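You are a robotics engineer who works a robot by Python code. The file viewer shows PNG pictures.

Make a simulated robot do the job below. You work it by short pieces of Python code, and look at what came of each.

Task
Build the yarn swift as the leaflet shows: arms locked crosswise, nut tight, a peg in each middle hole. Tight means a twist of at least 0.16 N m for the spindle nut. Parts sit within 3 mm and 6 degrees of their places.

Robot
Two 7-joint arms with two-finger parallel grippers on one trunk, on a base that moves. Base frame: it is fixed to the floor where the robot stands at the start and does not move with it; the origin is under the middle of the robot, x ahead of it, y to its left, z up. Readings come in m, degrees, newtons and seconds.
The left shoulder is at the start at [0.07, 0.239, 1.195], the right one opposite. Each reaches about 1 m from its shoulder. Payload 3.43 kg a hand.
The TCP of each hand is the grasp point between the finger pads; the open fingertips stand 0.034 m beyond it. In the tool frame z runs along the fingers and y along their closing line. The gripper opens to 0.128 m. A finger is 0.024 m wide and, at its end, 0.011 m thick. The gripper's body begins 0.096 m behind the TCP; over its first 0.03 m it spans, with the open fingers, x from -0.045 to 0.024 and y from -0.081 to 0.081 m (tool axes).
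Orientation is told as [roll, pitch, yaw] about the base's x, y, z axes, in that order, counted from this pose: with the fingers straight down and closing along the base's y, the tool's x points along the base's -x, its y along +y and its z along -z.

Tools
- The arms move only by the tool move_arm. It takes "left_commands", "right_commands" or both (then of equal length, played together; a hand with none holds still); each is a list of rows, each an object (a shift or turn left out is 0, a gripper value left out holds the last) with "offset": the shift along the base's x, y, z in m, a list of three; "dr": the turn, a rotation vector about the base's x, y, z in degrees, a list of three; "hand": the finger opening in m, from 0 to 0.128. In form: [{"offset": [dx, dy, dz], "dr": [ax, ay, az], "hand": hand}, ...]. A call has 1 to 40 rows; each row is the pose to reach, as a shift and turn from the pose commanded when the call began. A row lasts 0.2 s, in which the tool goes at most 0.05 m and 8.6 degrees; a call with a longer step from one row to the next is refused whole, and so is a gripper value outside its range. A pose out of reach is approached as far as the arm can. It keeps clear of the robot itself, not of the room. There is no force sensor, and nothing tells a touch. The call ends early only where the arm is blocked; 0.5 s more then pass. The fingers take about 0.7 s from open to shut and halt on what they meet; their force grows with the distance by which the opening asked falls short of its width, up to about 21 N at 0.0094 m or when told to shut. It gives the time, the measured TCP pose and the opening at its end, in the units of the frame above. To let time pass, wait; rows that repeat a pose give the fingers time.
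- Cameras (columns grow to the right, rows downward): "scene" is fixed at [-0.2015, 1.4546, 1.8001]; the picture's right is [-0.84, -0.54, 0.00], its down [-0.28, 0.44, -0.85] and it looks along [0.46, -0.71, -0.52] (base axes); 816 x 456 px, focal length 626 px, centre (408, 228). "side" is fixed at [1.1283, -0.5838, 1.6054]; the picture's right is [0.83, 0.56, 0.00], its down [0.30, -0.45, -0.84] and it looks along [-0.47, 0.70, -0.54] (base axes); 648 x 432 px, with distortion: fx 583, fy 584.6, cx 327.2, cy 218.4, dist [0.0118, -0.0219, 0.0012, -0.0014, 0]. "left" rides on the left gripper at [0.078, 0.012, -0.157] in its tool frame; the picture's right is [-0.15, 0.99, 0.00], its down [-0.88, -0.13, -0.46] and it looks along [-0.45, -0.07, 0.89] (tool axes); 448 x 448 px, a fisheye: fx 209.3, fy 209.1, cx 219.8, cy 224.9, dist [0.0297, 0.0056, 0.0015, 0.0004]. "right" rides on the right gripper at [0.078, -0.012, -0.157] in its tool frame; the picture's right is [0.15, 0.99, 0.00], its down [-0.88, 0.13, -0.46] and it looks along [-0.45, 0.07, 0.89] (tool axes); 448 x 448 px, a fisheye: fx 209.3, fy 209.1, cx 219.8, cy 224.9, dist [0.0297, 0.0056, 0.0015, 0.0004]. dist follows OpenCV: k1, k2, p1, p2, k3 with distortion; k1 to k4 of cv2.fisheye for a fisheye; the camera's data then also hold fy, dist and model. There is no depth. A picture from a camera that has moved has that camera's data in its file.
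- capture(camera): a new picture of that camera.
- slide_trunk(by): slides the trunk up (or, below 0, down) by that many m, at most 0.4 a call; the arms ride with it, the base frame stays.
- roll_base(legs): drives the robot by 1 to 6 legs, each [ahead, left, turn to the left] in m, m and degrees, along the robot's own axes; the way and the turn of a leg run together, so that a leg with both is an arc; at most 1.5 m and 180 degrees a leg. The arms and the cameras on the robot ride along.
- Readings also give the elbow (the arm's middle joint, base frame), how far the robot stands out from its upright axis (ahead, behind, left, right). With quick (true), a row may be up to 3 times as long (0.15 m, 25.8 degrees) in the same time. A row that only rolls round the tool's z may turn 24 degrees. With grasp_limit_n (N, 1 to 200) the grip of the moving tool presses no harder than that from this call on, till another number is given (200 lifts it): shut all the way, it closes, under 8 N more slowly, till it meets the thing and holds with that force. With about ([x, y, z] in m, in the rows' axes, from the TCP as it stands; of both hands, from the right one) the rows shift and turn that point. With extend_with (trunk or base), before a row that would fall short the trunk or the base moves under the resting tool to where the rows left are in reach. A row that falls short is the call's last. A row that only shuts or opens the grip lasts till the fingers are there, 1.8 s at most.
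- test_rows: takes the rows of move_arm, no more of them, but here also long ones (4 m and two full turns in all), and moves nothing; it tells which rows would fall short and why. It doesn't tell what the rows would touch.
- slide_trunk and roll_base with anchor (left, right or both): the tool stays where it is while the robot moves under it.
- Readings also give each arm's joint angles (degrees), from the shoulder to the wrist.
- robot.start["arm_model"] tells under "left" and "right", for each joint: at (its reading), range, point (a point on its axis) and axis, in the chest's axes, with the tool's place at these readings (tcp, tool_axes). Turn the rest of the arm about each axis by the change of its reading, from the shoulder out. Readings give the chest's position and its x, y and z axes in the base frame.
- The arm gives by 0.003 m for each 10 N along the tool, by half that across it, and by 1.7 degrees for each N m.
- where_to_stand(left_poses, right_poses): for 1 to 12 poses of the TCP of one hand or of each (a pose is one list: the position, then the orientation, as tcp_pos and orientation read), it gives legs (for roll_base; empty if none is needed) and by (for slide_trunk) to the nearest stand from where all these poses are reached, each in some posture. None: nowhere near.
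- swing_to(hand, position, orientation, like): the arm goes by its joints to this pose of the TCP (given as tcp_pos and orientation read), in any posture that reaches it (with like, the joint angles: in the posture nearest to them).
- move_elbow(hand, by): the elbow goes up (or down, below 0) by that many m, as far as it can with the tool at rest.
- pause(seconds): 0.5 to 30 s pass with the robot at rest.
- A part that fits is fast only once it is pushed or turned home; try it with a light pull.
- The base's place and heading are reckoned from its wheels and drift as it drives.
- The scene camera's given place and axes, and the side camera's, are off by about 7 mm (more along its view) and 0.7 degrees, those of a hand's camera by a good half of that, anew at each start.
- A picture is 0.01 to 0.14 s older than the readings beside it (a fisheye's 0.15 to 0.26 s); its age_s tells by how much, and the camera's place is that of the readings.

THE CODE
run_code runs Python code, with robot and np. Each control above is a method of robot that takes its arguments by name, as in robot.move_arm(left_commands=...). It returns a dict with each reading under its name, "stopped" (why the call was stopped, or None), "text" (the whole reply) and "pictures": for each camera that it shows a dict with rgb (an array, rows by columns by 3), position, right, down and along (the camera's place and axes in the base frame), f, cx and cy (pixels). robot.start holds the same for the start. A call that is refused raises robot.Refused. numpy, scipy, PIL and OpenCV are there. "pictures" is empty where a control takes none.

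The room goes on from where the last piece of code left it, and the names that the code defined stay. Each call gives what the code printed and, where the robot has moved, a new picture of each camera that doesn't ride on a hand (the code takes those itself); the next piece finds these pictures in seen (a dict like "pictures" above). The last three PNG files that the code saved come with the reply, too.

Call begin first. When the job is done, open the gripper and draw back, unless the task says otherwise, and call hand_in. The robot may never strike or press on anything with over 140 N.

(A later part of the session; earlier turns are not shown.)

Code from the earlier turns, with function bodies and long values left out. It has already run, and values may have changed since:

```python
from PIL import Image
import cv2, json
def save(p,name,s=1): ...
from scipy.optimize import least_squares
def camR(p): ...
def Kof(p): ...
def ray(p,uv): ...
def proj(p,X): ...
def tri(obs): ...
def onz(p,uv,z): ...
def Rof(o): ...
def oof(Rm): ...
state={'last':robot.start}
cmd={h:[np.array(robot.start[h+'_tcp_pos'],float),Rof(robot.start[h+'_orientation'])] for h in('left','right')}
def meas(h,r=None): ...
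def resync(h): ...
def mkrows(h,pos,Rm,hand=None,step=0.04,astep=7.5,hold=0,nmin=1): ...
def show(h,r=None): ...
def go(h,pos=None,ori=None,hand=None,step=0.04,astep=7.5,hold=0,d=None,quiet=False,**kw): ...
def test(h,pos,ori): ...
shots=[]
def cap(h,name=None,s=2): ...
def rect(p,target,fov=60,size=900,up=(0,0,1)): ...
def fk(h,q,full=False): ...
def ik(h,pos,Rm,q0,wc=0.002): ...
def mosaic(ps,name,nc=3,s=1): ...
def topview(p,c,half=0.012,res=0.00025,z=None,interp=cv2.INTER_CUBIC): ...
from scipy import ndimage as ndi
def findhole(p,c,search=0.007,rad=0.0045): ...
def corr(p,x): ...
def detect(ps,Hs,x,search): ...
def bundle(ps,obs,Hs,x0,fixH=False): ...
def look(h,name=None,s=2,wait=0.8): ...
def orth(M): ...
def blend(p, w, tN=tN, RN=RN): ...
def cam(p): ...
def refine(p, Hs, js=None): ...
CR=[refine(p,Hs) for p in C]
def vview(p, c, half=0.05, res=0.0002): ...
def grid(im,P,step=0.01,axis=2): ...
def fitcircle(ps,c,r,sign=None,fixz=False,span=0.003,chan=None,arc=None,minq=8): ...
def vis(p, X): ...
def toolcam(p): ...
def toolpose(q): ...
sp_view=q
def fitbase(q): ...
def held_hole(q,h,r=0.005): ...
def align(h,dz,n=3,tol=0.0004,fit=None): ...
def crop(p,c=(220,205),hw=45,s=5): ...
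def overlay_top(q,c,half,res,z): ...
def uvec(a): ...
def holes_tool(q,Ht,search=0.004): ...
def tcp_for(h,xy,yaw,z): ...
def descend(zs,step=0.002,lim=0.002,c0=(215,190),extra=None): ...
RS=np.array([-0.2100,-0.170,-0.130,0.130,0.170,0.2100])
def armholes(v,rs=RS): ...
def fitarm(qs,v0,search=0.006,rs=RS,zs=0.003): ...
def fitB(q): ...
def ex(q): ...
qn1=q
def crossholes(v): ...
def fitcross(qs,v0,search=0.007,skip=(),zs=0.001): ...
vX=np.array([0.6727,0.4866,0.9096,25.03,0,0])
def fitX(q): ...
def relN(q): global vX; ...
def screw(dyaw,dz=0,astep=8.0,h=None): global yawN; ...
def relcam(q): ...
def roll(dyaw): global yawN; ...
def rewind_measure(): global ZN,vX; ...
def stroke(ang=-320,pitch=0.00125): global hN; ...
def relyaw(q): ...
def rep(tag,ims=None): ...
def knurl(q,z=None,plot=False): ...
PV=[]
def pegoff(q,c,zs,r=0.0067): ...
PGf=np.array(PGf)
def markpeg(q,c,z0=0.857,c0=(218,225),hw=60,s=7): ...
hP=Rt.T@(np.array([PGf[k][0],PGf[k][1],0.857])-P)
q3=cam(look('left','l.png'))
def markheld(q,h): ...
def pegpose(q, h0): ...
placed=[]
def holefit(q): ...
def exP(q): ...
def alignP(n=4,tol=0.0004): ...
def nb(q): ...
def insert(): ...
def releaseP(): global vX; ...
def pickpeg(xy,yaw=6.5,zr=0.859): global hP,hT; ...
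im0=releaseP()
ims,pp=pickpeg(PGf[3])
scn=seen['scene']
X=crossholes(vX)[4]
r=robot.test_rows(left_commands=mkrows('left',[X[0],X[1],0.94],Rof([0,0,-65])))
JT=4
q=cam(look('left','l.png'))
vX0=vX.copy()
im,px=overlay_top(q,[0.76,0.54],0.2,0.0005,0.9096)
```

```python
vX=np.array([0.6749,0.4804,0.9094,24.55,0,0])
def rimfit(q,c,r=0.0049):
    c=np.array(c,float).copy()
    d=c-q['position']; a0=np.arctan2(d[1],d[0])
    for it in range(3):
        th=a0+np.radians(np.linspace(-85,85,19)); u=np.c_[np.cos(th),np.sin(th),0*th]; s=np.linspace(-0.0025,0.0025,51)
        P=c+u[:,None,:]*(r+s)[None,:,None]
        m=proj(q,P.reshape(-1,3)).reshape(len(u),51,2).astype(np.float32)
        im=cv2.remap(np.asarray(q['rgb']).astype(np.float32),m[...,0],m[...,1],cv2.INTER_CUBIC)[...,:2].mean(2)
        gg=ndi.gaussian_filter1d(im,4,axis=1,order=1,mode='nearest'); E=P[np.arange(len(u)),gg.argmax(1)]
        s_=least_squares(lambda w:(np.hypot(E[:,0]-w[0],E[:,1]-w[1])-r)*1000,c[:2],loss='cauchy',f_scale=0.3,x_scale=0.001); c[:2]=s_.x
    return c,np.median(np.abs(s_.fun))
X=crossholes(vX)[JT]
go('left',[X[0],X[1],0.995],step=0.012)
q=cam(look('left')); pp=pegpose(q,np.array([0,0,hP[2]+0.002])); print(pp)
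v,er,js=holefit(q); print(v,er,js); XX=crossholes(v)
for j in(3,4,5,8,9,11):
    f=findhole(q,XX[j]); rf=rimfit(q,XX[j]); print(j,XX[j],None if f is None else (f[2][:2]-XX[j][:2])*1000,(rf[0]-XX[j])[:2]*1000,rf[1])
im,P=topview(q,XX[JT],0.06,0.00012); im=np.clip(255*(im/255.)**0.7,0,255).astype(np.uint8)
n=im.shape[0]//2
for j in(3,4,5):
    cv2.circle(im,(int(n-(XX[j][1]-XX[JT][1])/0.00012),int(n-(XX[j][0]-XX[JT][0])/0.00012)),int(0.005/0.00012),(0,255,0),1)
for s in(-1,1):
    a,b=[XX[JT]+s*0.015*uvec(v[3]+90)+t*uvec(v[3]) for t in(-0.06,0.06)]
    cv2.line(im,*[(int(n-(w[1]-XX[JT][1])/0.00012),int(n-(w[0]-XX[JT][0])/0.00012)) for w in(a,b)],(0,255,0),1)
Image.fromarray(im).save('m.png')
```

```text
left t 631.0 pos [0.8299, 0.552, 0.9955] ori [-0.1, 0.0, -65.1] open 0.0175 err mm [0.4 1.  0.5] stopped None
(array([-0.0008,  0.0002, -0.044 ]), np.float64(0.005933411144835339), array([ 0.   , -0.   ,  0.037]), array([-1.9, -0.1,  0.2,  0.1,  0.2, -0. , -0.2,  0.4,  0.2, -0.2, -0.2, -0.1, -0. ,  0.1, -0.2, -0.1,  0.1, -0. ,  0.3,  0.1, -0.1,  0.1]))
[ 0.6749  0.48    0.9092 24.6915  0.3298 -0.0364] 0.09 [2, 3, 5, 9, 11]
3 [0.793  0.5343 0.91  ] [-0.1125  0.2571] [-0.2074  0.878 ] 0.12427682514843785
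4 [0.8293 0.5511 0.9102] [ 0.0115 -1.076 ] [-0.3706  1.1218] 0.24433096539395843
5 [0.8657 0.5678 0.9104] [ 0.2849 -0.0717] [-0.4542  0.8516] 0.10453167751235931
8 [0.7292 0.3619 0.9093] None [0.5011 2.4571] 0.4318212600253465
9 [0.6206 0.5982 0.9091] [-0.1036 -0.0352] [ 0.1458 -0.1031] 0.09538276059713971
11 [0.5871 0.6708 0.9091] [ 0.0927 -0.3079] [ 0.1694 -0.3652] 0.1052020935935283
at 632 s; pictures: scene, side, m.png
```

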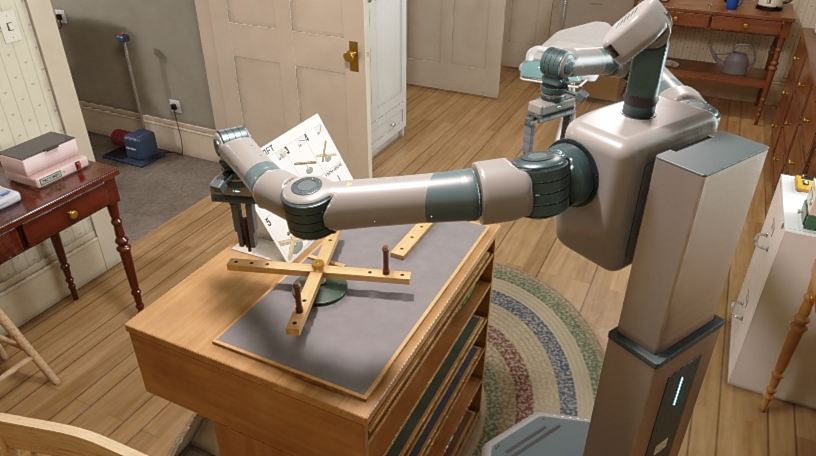

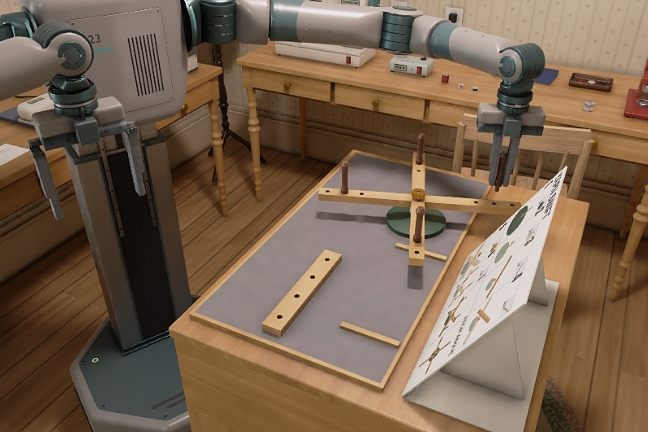

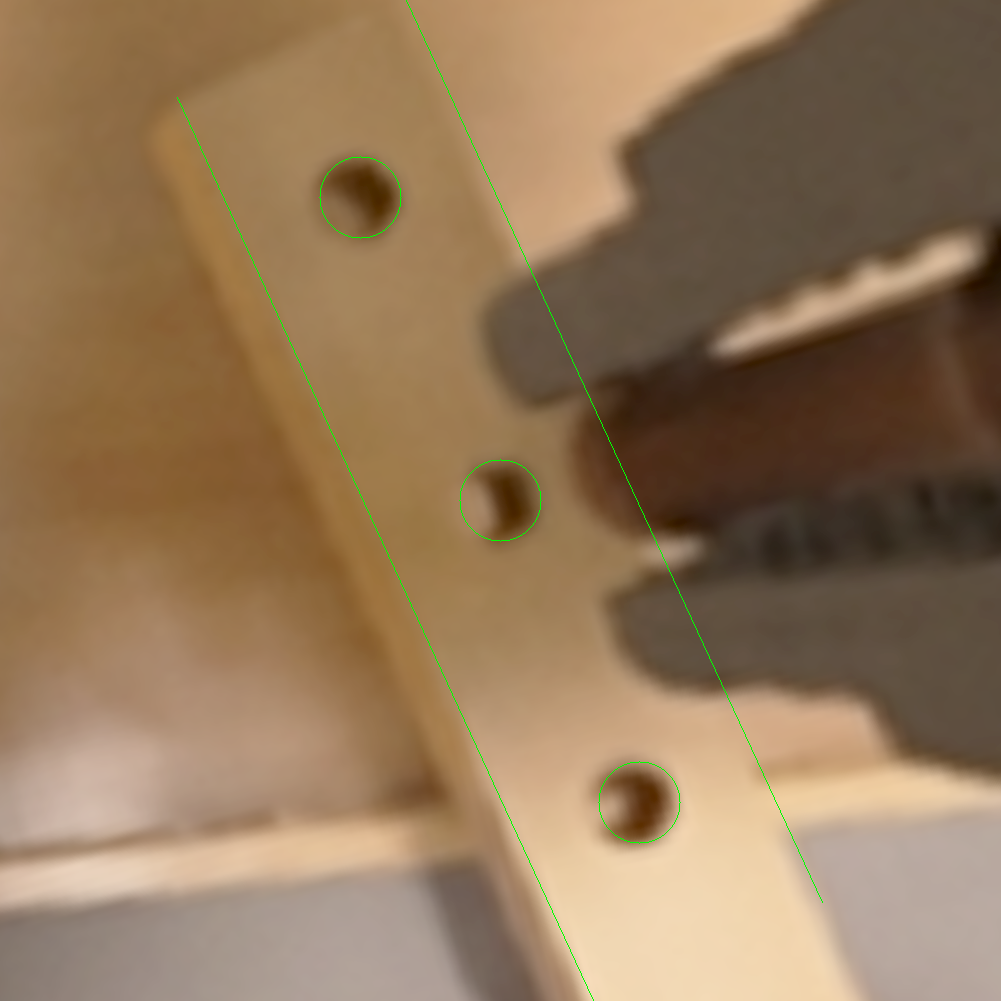

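```python
def rimM(q,vx,jt,skip):
    v,er,js=fitcross([q],vx,zs=0.003,skip=skip+[jt]); X=crossholes(v)
    a=rimfit(q,X[jt-1])[0]; b=rimfit(q,X[jt+1])[0]
    return (a+b)/2
for nm,jt,cx,xy in(('p1',7,(0.0005,0.0001),(0.744,0.332)),('p2',10,(-0.0011,0.0001),(0.60,0.64)),('p3',1,(0.0007,-0.0001),(0.519,0.414))):
    out=[]
    for s in shots:
        if 'cmd' in s and s['open']<0.02 and s['open']>0.015 and np.hypot(*(s['cmd'][0][:2]-xy))<0.005 and 0.9435<s['cmd'][0][2]<0.956:
            qq=cam(s); P,Rt=toolpose(qq); M=rimM(qq,vX0,jt,[1,7,10]); out.append((Rt.T@(M-P))[:2]-cx)
    out=np.array(out)*1000; print(nm,len(out),out.mean(0),out.min(0),out.max(0))
```

```text
p1 10 [-0.4939  0.0428] [-0.9179 -0.3388] [0.0272 0.5378]
p2 4 [-0.4565 -0.2017] [-0.7373 -0.3794] [-0.1242  0.1105]
p3 4 [-0.509   0.1642] [-0.8425 -0.2519] [-0.0958  0.7209]
at 632 s; pictures: none, as the robot has not moved
```

```python
hT=np.array([-0.0004,0.0001,hP[2]+0.0163]); vX=np.array([0.6749,0.4802,0.9094,24.8,0,0])
def exP(q):
    P,Rt=toolpose(q); v,er,js=holefit(q); X=crossholes(v)
    M=(rimfit(q,X[JT-1])[0]+rimfit(q,X[JT+1])[0])/2
    return 'tip-hole mm',np.round((P+Rt@hT-M)*1000,2),'cross',np.round(v,4),len(js)
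insert()
```

```text
('tip-hole mm', array([ 1.37, -1.34,  4.1 ]), 'cross', array([ 0.6751,  0.4801,  0.9101, 24.7298,  0.383 , -0.1469]), 5)
('tip-hole mm', array([0.09, 0.04, 4.47]), 'cross', array([ 0.6749,  0.4805,  0.9096, 24.7346,  0.3958, -0.1395]), 5)
-0.001 ('tip-hole mm', array([-0.46,  0.66, -1.2 ]), 'cross', array([ 0.6749,  0.4799,  0.9099, 24.6778,  0.2744, -0.0759]), 5) ('hole z', np.float64(0.9112), 'tip-hole', array([-0.75,  1.27, -1.7 ]))
-0.004 ('tip-hole mm', array([-0.37, -0.05, -4.3 ]), 'cross', array([ 0.675 ,  0.4796,  0.9101, 24.9164,  0.2324, -0.2504]), 4) ('hole z', np.float64(0.9113), 'tip-hole', array([-0.73,  0.58, -4.79]))
-0.008 ('tip-hole mm', array([-0.11,  0.19, -7.74]), 'cross', array([ 0.6746,  0.4801,  0.9093, 24.7684,  0.2755, -0.2014]), 3) ('hole z', np.float64(0.9109), 'tip-hole', array([-0.33,  0.81, -8.51]))
-0.012 ('tip-hole mm', array([  0.34,  -0.28, -11.63]), 'cross', array([ 0.6745,  0.4802,  0.9092, 24.853 ,  0.3037, -0.2186]), 3) ('hole z', np.float64(0.9108), 'tip-hole', array([  0.08,   0.28, -12.37]))
-0.0155 ('tip-hole mm', array([  0.54,   0.1 , -15.62]), 'cross', array([ 0.6739,  0.4801,  0.9093, 24.9189,  0.2676, -0.289 ]), 3) ('hole z', np.float64(0.9108), 'tip-hole', array([  0.23,   0.4 , -16.31]))
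-0.0175 ('tip-hole mm', array([  0.14,  -0.43, -16.78]), 'cross', array([ 0.6747,  0.4803,  0.9089, 24.9   ,  0.1796, -0.1859]), 3) ('hole z', np.float64(0.9099), 'tip-hole', array([ -0.12,   0.05, -17.24]))
at 648 s; pictures: scene, side, m.png
```

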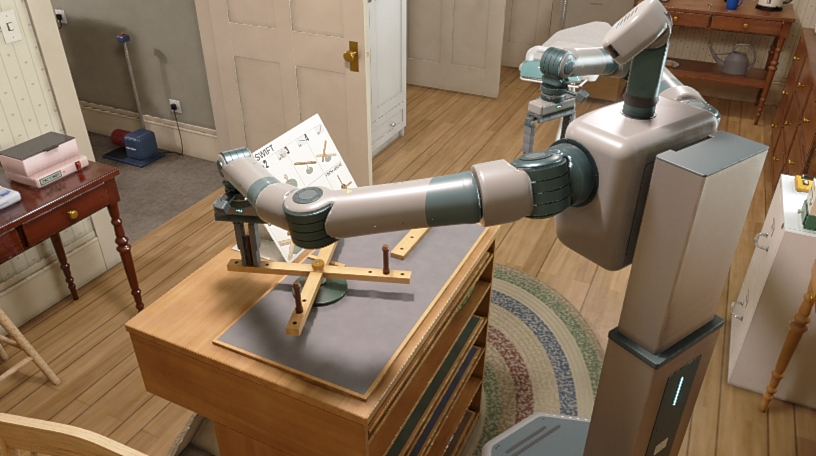

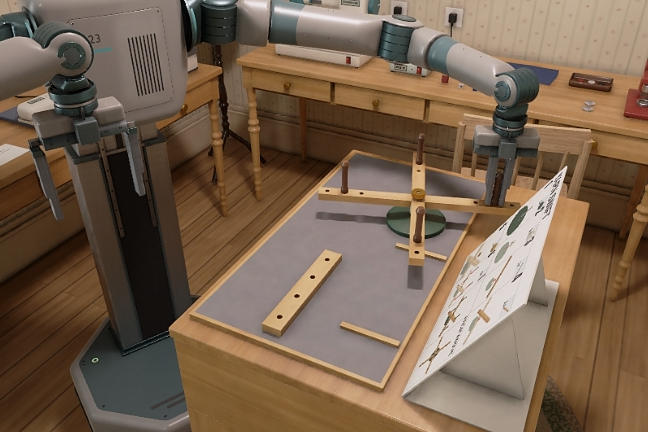

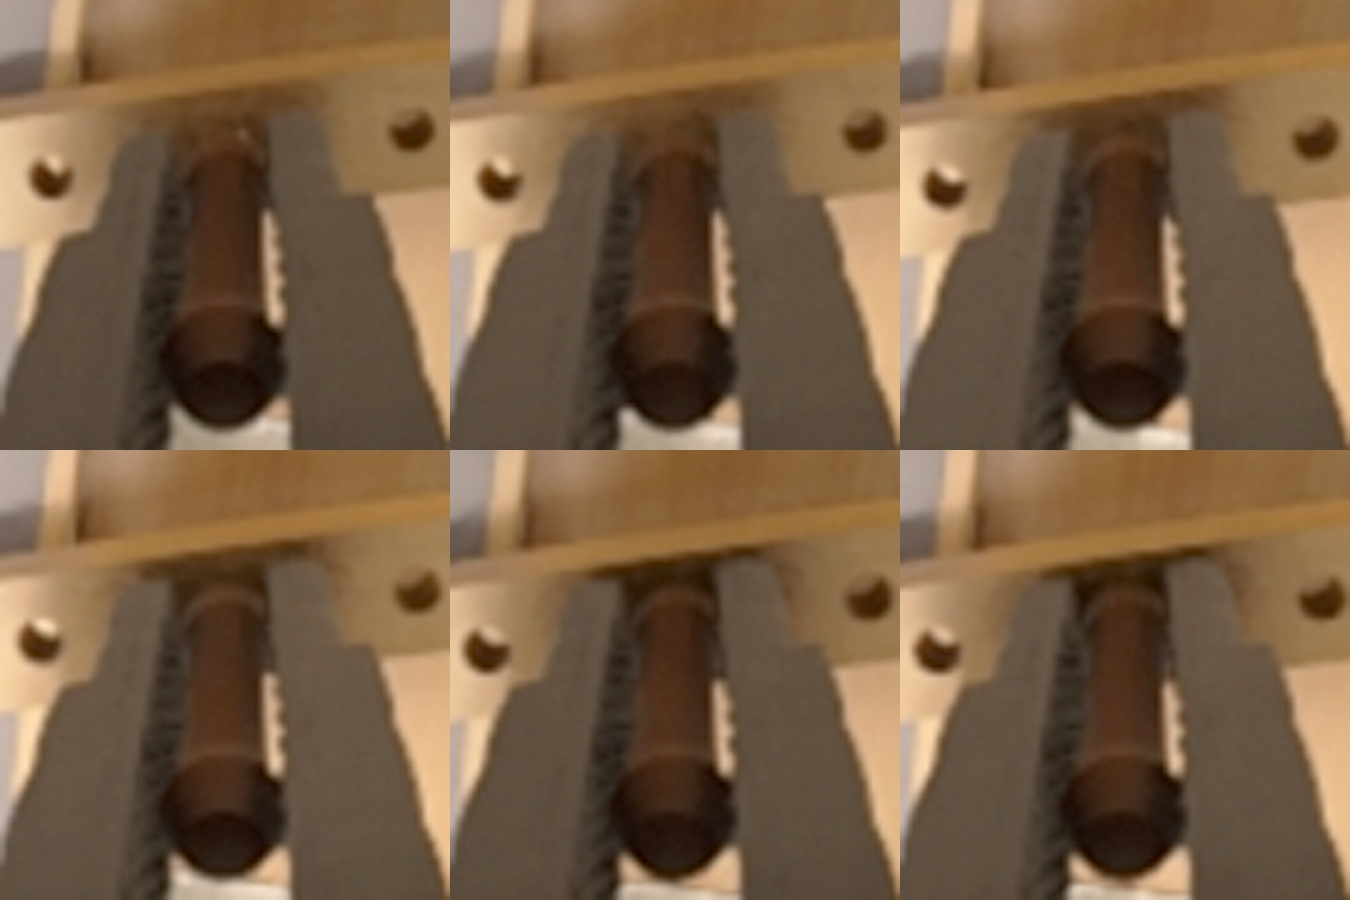

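```python
im0=releaseP()
FV=[]
for P_,o_ in(([0.72,0.50,1.08],[0,0,-20]),([0.70,0.42,1.08],[0,0,70]),([0.66,0.52,1.08],[0,0,-110]),([0.62,0.50,1.08],[0,0,25])):
    go('left',P_,o_,hand=0.128,quiet=True); FV.append(cam(look('left')))
v,er,js=fitcross(FV,vX,zs=0.003,skip=placed); print(v,er,len(js))
print('A',fitarm(FV,[v[0],v[1],v[2],v[3],0],rs=RS[[0,2,3,5]]));print('B',fitarm(FV,[v[0],v[1],v[2],v[3]+90,0],rs=RS[[0,2,3,5]]))
XX=crossholes(v); ims=[]
for qq in FV:
    for j in(1,4,7,10):
        u=proj(qq,XX[j]+[0,0,0.04])[0]; u=np.clip(np.round(u).astype(int),40,408)
        ims.append(markpeg(qq,XX[j][:2],XX[j][2],c0=(int(u[0]),int(u[1])),hw=40,s=4))
mosaic(ims,'m.png',4); mosaic(FV,'m2.png',2,1.4)
```

```text
left t 652.7 pos [0.8296, 0.5511, 1.06] ori [-0.3, 0.0, -65.0] open 0.042 err mm [ 2.  -2.1  0.5] stopped None
[ 0.6743  0.4801  0.9086 24.9218 -0.0541 -0.0808] 0.07 [2, 3, 5, 8, 9, 11]
[ 0.6747  0.4803  0.909  24.9987 -0.0529  0.1033] 0.08 22
A (array([ 0.6745,  0.4802,  0.9091, 25.0684,  0.0708]), [1, 2, 0, 1, 2, 1, 2, 3, 0, 1, 2], np.float64(0.09))
B (array([  0.6747,   0.4804,   0.9088, 114.9202,  -0.0543]), [2, 3, 0, 1, 2, 1, 2, 3, 0, 1, 2, 3], np.float64(0.12))
at 671 s; pictures: scene, side, m.png, m2.png
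```

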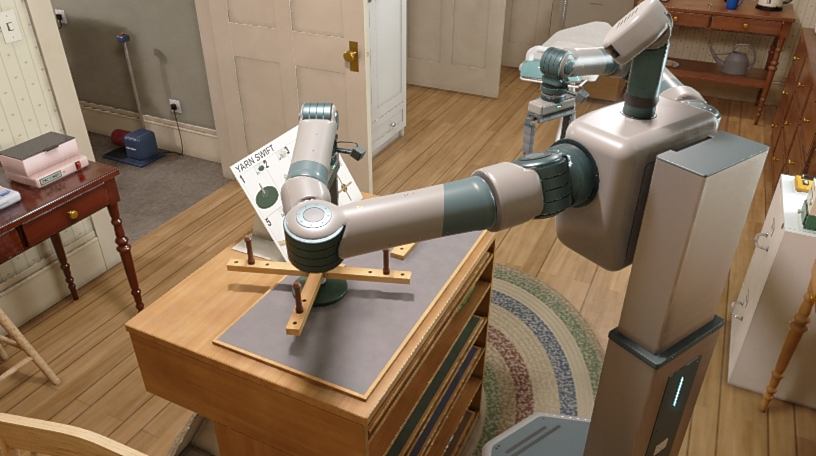

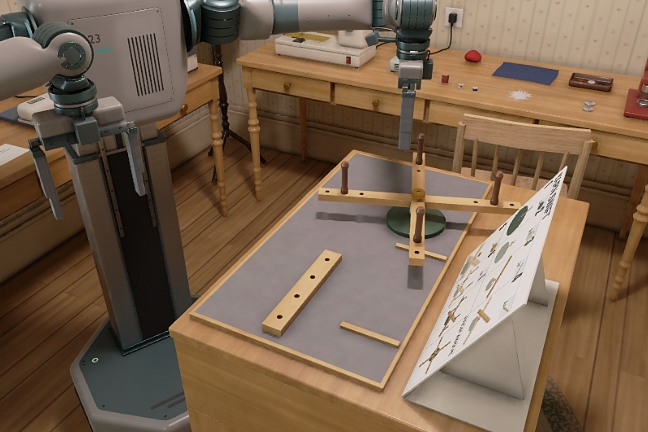

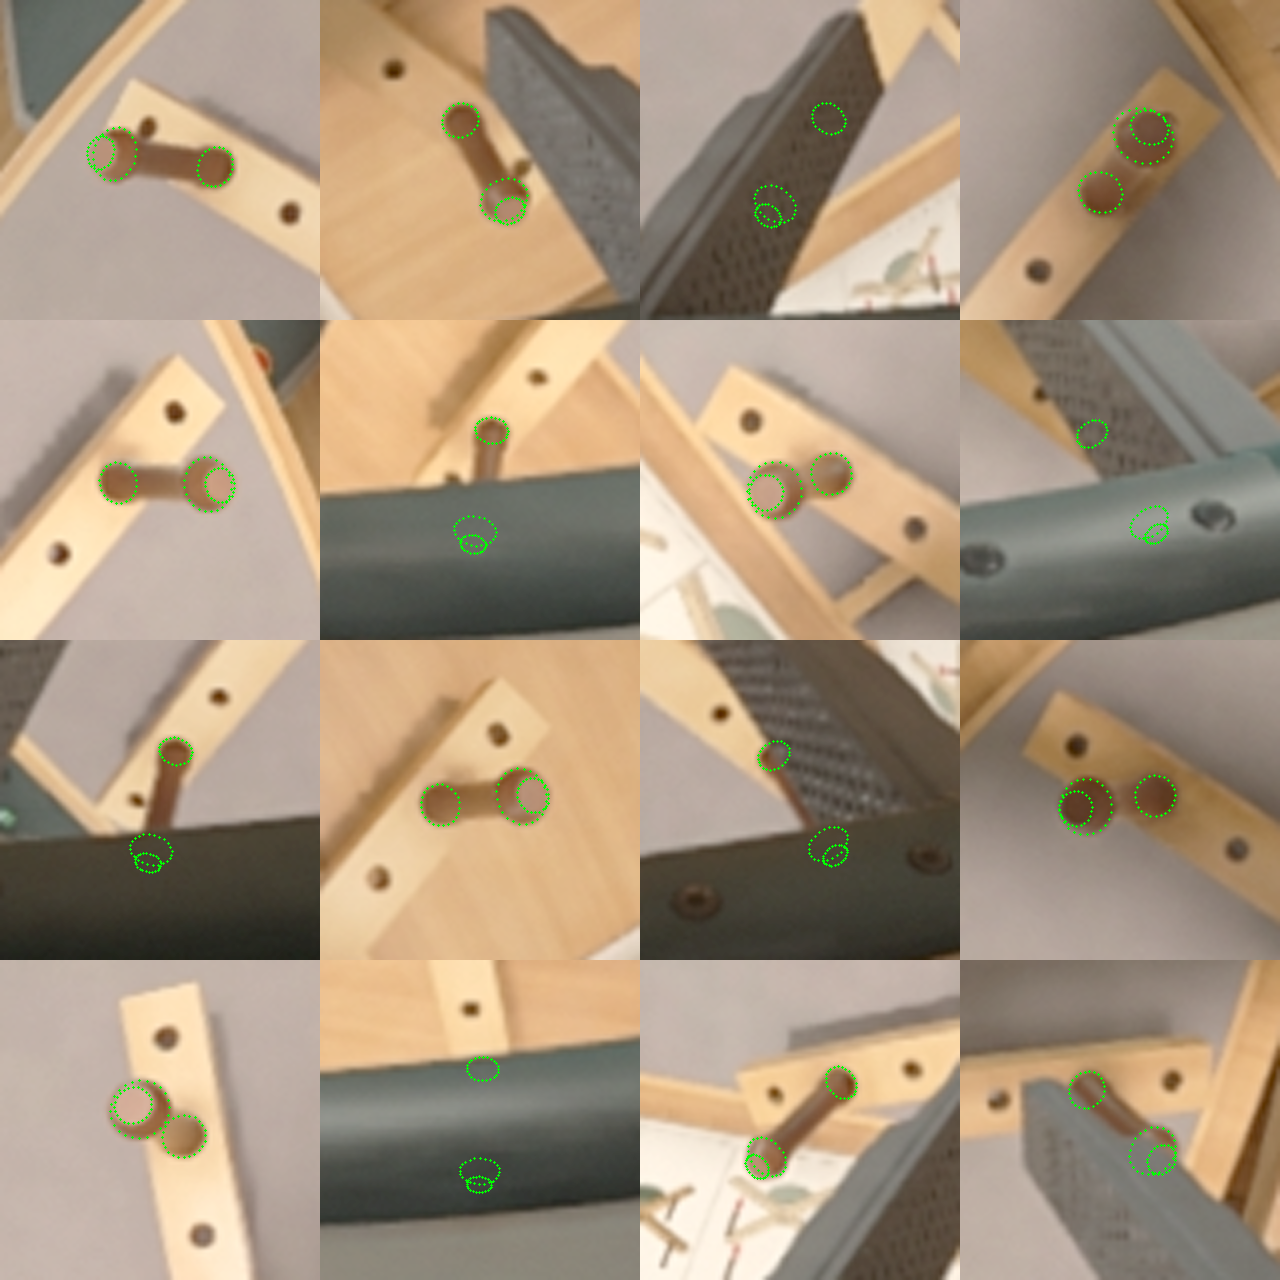

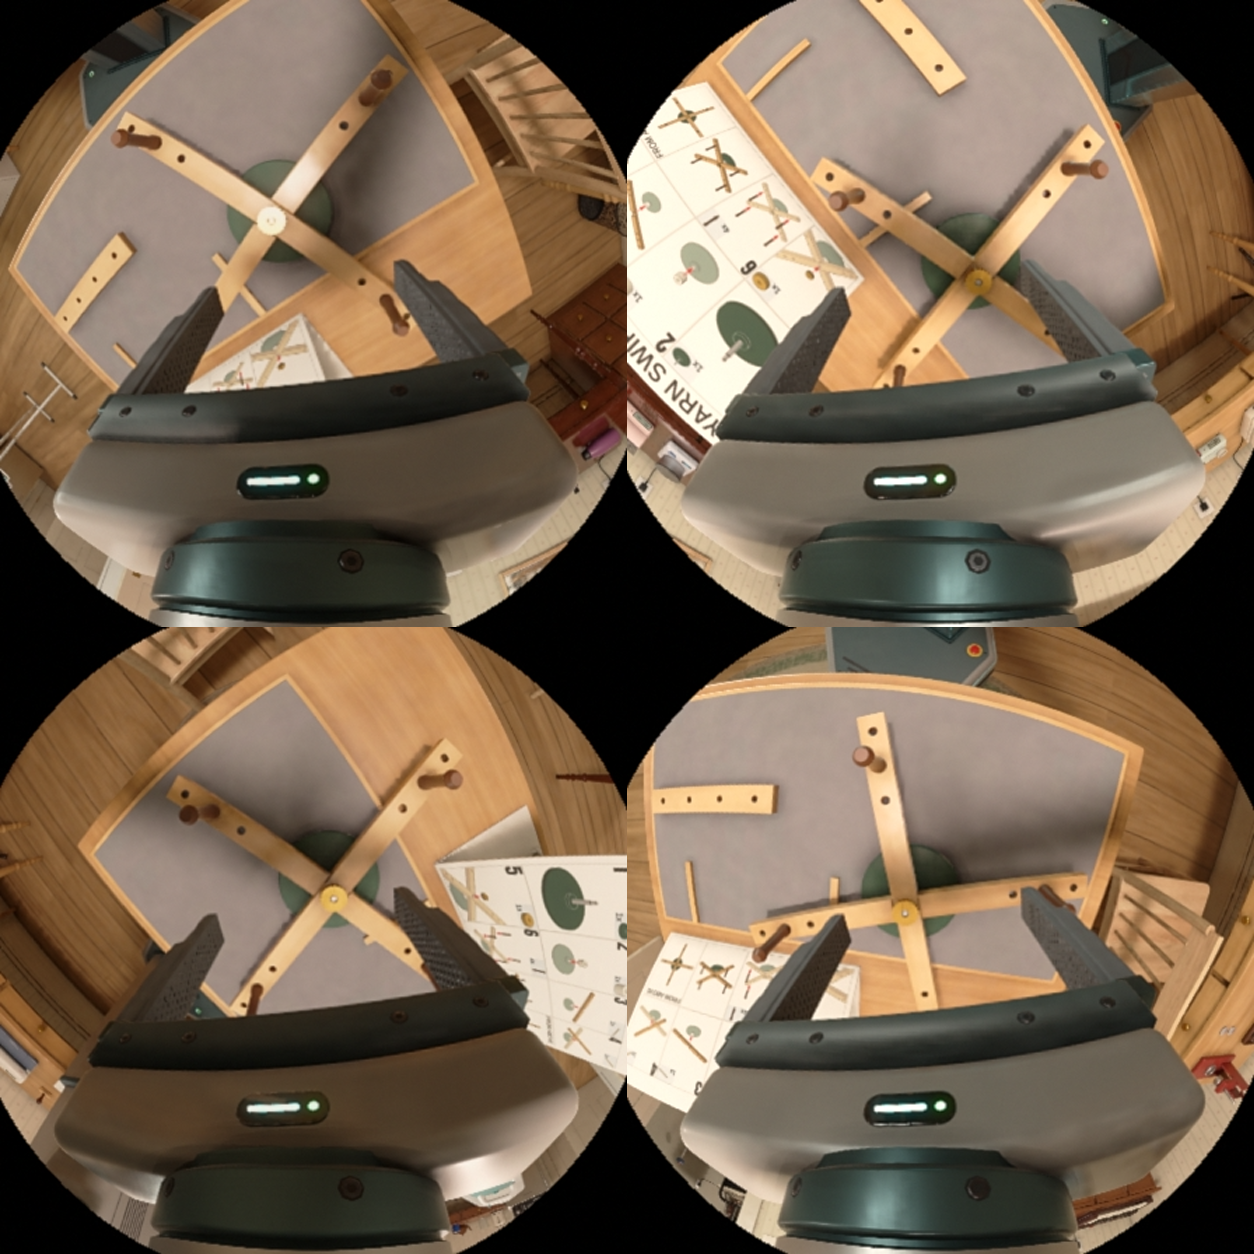

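```python
idxs=[s for s in shots if 'cmd' in s]
i_q3=q3['id']; i_drive=FV[0]['id']
pre=[cam(s) for s in idxs if s['id']>=i_q3 and s['tcp'][2]>0.94]
ob=[]
for qq in pre:
    if qq['id']>=i_drive-14: break
    X=np.array([PGf[0][0],PGf[0][1],0.859]); d=X-qq['position']
    if -d[2]/np.linalg.norm(d)<0.7 or not vis(qq,X): continue
    f=findhole(qq,X,0.004)
    if f and 0.0043<f[1]<0.0058: ob.append((qq,f[0]))
print(len(ob),'rack hole',tri(ob)[0])
# peg tops in the rack (before) and on the arms (now)
def top(views,c):
    vs=[x for x in views if vis(x,c) and -(c-x['position'])[2]/np.linalg.norm(c-x['position'])>0.72]
    return fitcircle(vs,c,0.0058,span=0.0015,minq=3),len(vs)
for k in range(4): print('rack peg',k,top(PV+[qn1,sp_view]+CR[14:20],np.array([PGf[k][0],PGf[k][1],0.939])))
for j in(1,4,7,10):
    c=XX[j]+[0,0,0.08]
    try: print('arm peg',j,XX[j],top(FV+[cam(shots[i_drive-1])],c))
    except Exception as ex_: print(j,ex_)
```

```text
25 rack hole [0.5894 0.2347 0.8577]
rack peg 0 ((array([0.5897, 0.2351, 0.9375, 0.0061]), np.float64(0.38815356295158165), 602), 13)
rack peg 1 ((array([0.5971, 0.1706, 0.9376, 0.006 ]), np.float64(0.3853813088209954), 604), 13)
rack peg 2 ((array([0.6045, 0.1059, 0.9377, 0.0062]), np.float64(0.4397951915839542), 510), 11)
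rack peg 3 ((array([0.6119, 0.0412, 0.9379, 0.0061]), np.float64(0.44356582263638167), 281), 6)
arm peg 1 [0.5206 0.4084 0.9091] ((array([0.5206, 0.4086, 0.9887, 0.0059]), np.float64(0.3080860332987921), 144), 3)
arm peg 4 [0.8288 0.5521 0.9088] ((array([0.829 , 0.5522, 0.9892, 0.0062]), np.float64(0.30096484761338477), 96), 2)
7 need at least one array to concatenate
arm peg 10 [0.6029 0.6344 0.9093] ((array([0.6043, 0.6345, 0.9902, 0.006 ]), np.float64(0.28800690838965204), 121), 3)
at 671 s; pictures: none, as the robot has not moved
```

```python
go('left',[0.62,0.50,1.16],step=0.03)
go('left',[0.46,0.36,1.18],[0,0,-10],step=0.03)
state['last']=robot.pause(seconds=3.0); print(state['last']['left_opening'],state['last']['right_opening'])
p=robot.capture(camera='side')['pictures']['side']
Image.fromarray(p['rgb']).crop((240,110,580,350)).resize((1360,960),Image.LANCZOS).save('fin.png')
```

```text
left t 672.6 pos [0.6212, 0.4988, 1.1606] ori [0.0, 0.1, 24.9] open 0.1275 err mm [ 1.2 -1.2  0.6] stopped None
left t 674.8 pos [0.461, 0.3584, 1.1793] ori [-0.1, 0.1, -10.0] open 0.1275 err mm [ 1.  -1.6 -0.7] stopped None
0.1275 0.1276
at 678 s; pictures: scene, side, fin.png
```

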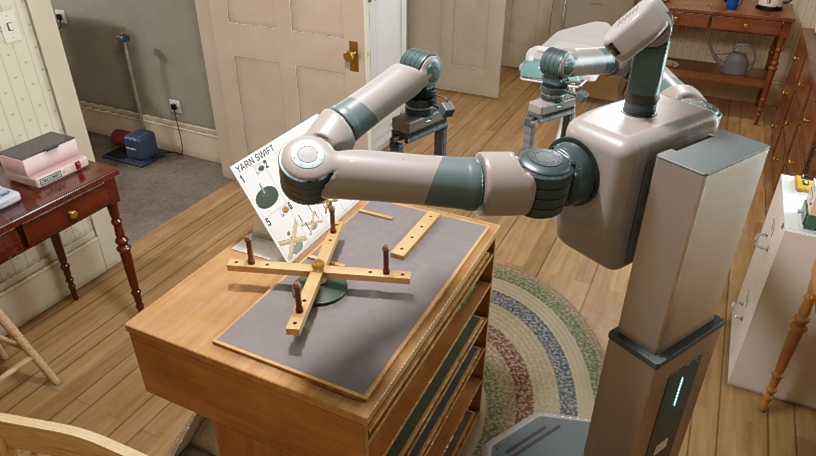

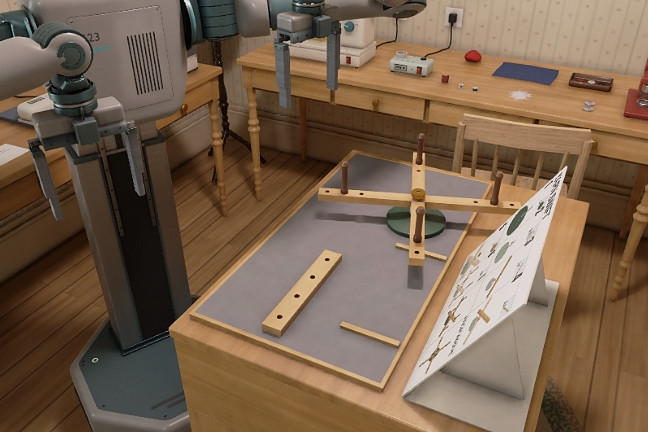

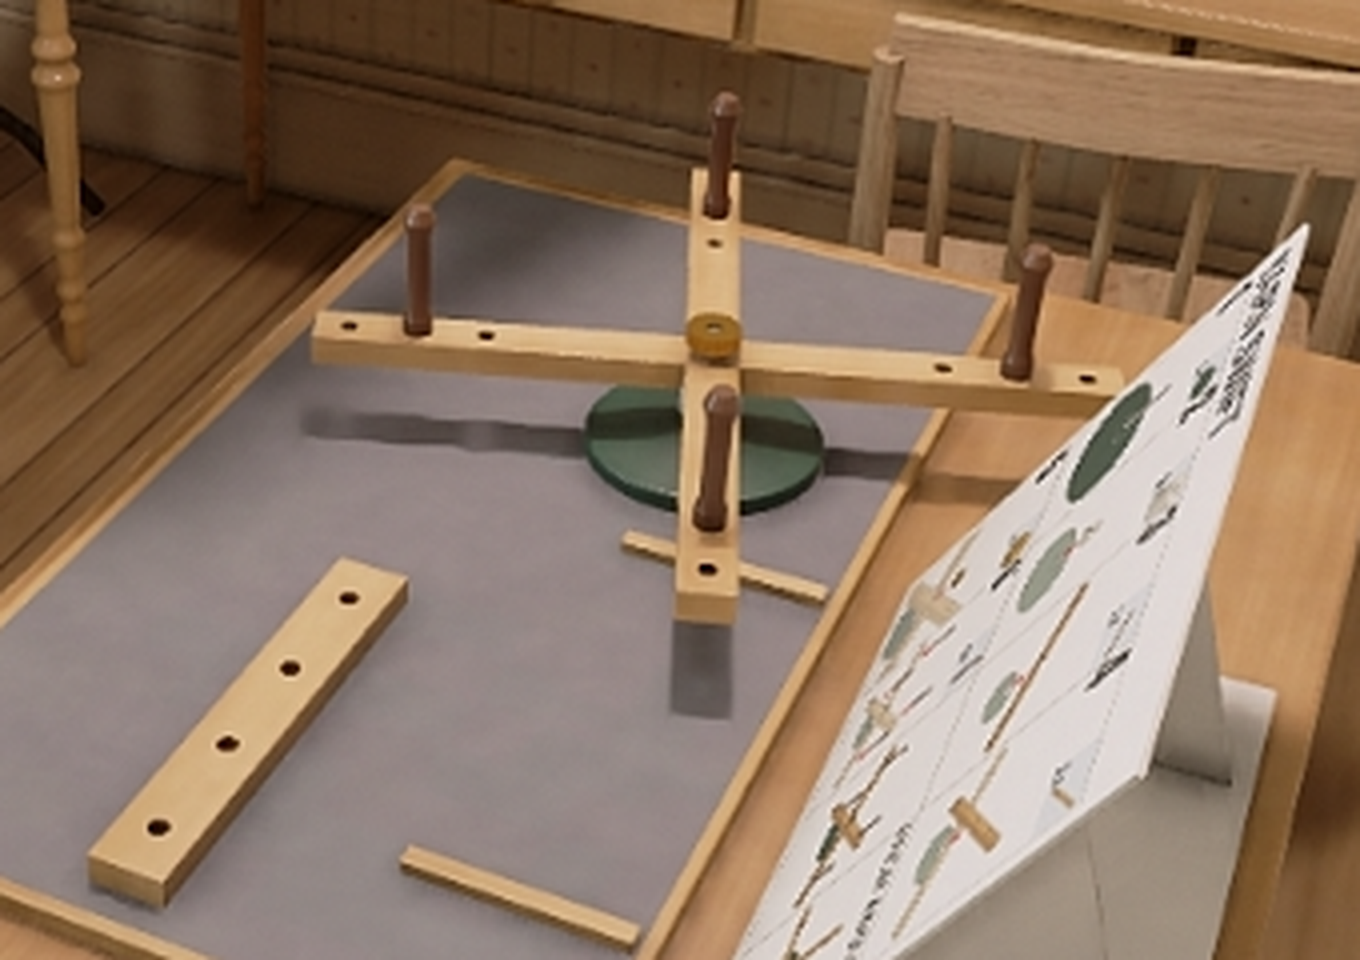

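Request:
hand_in()

```text
Handed in.
```

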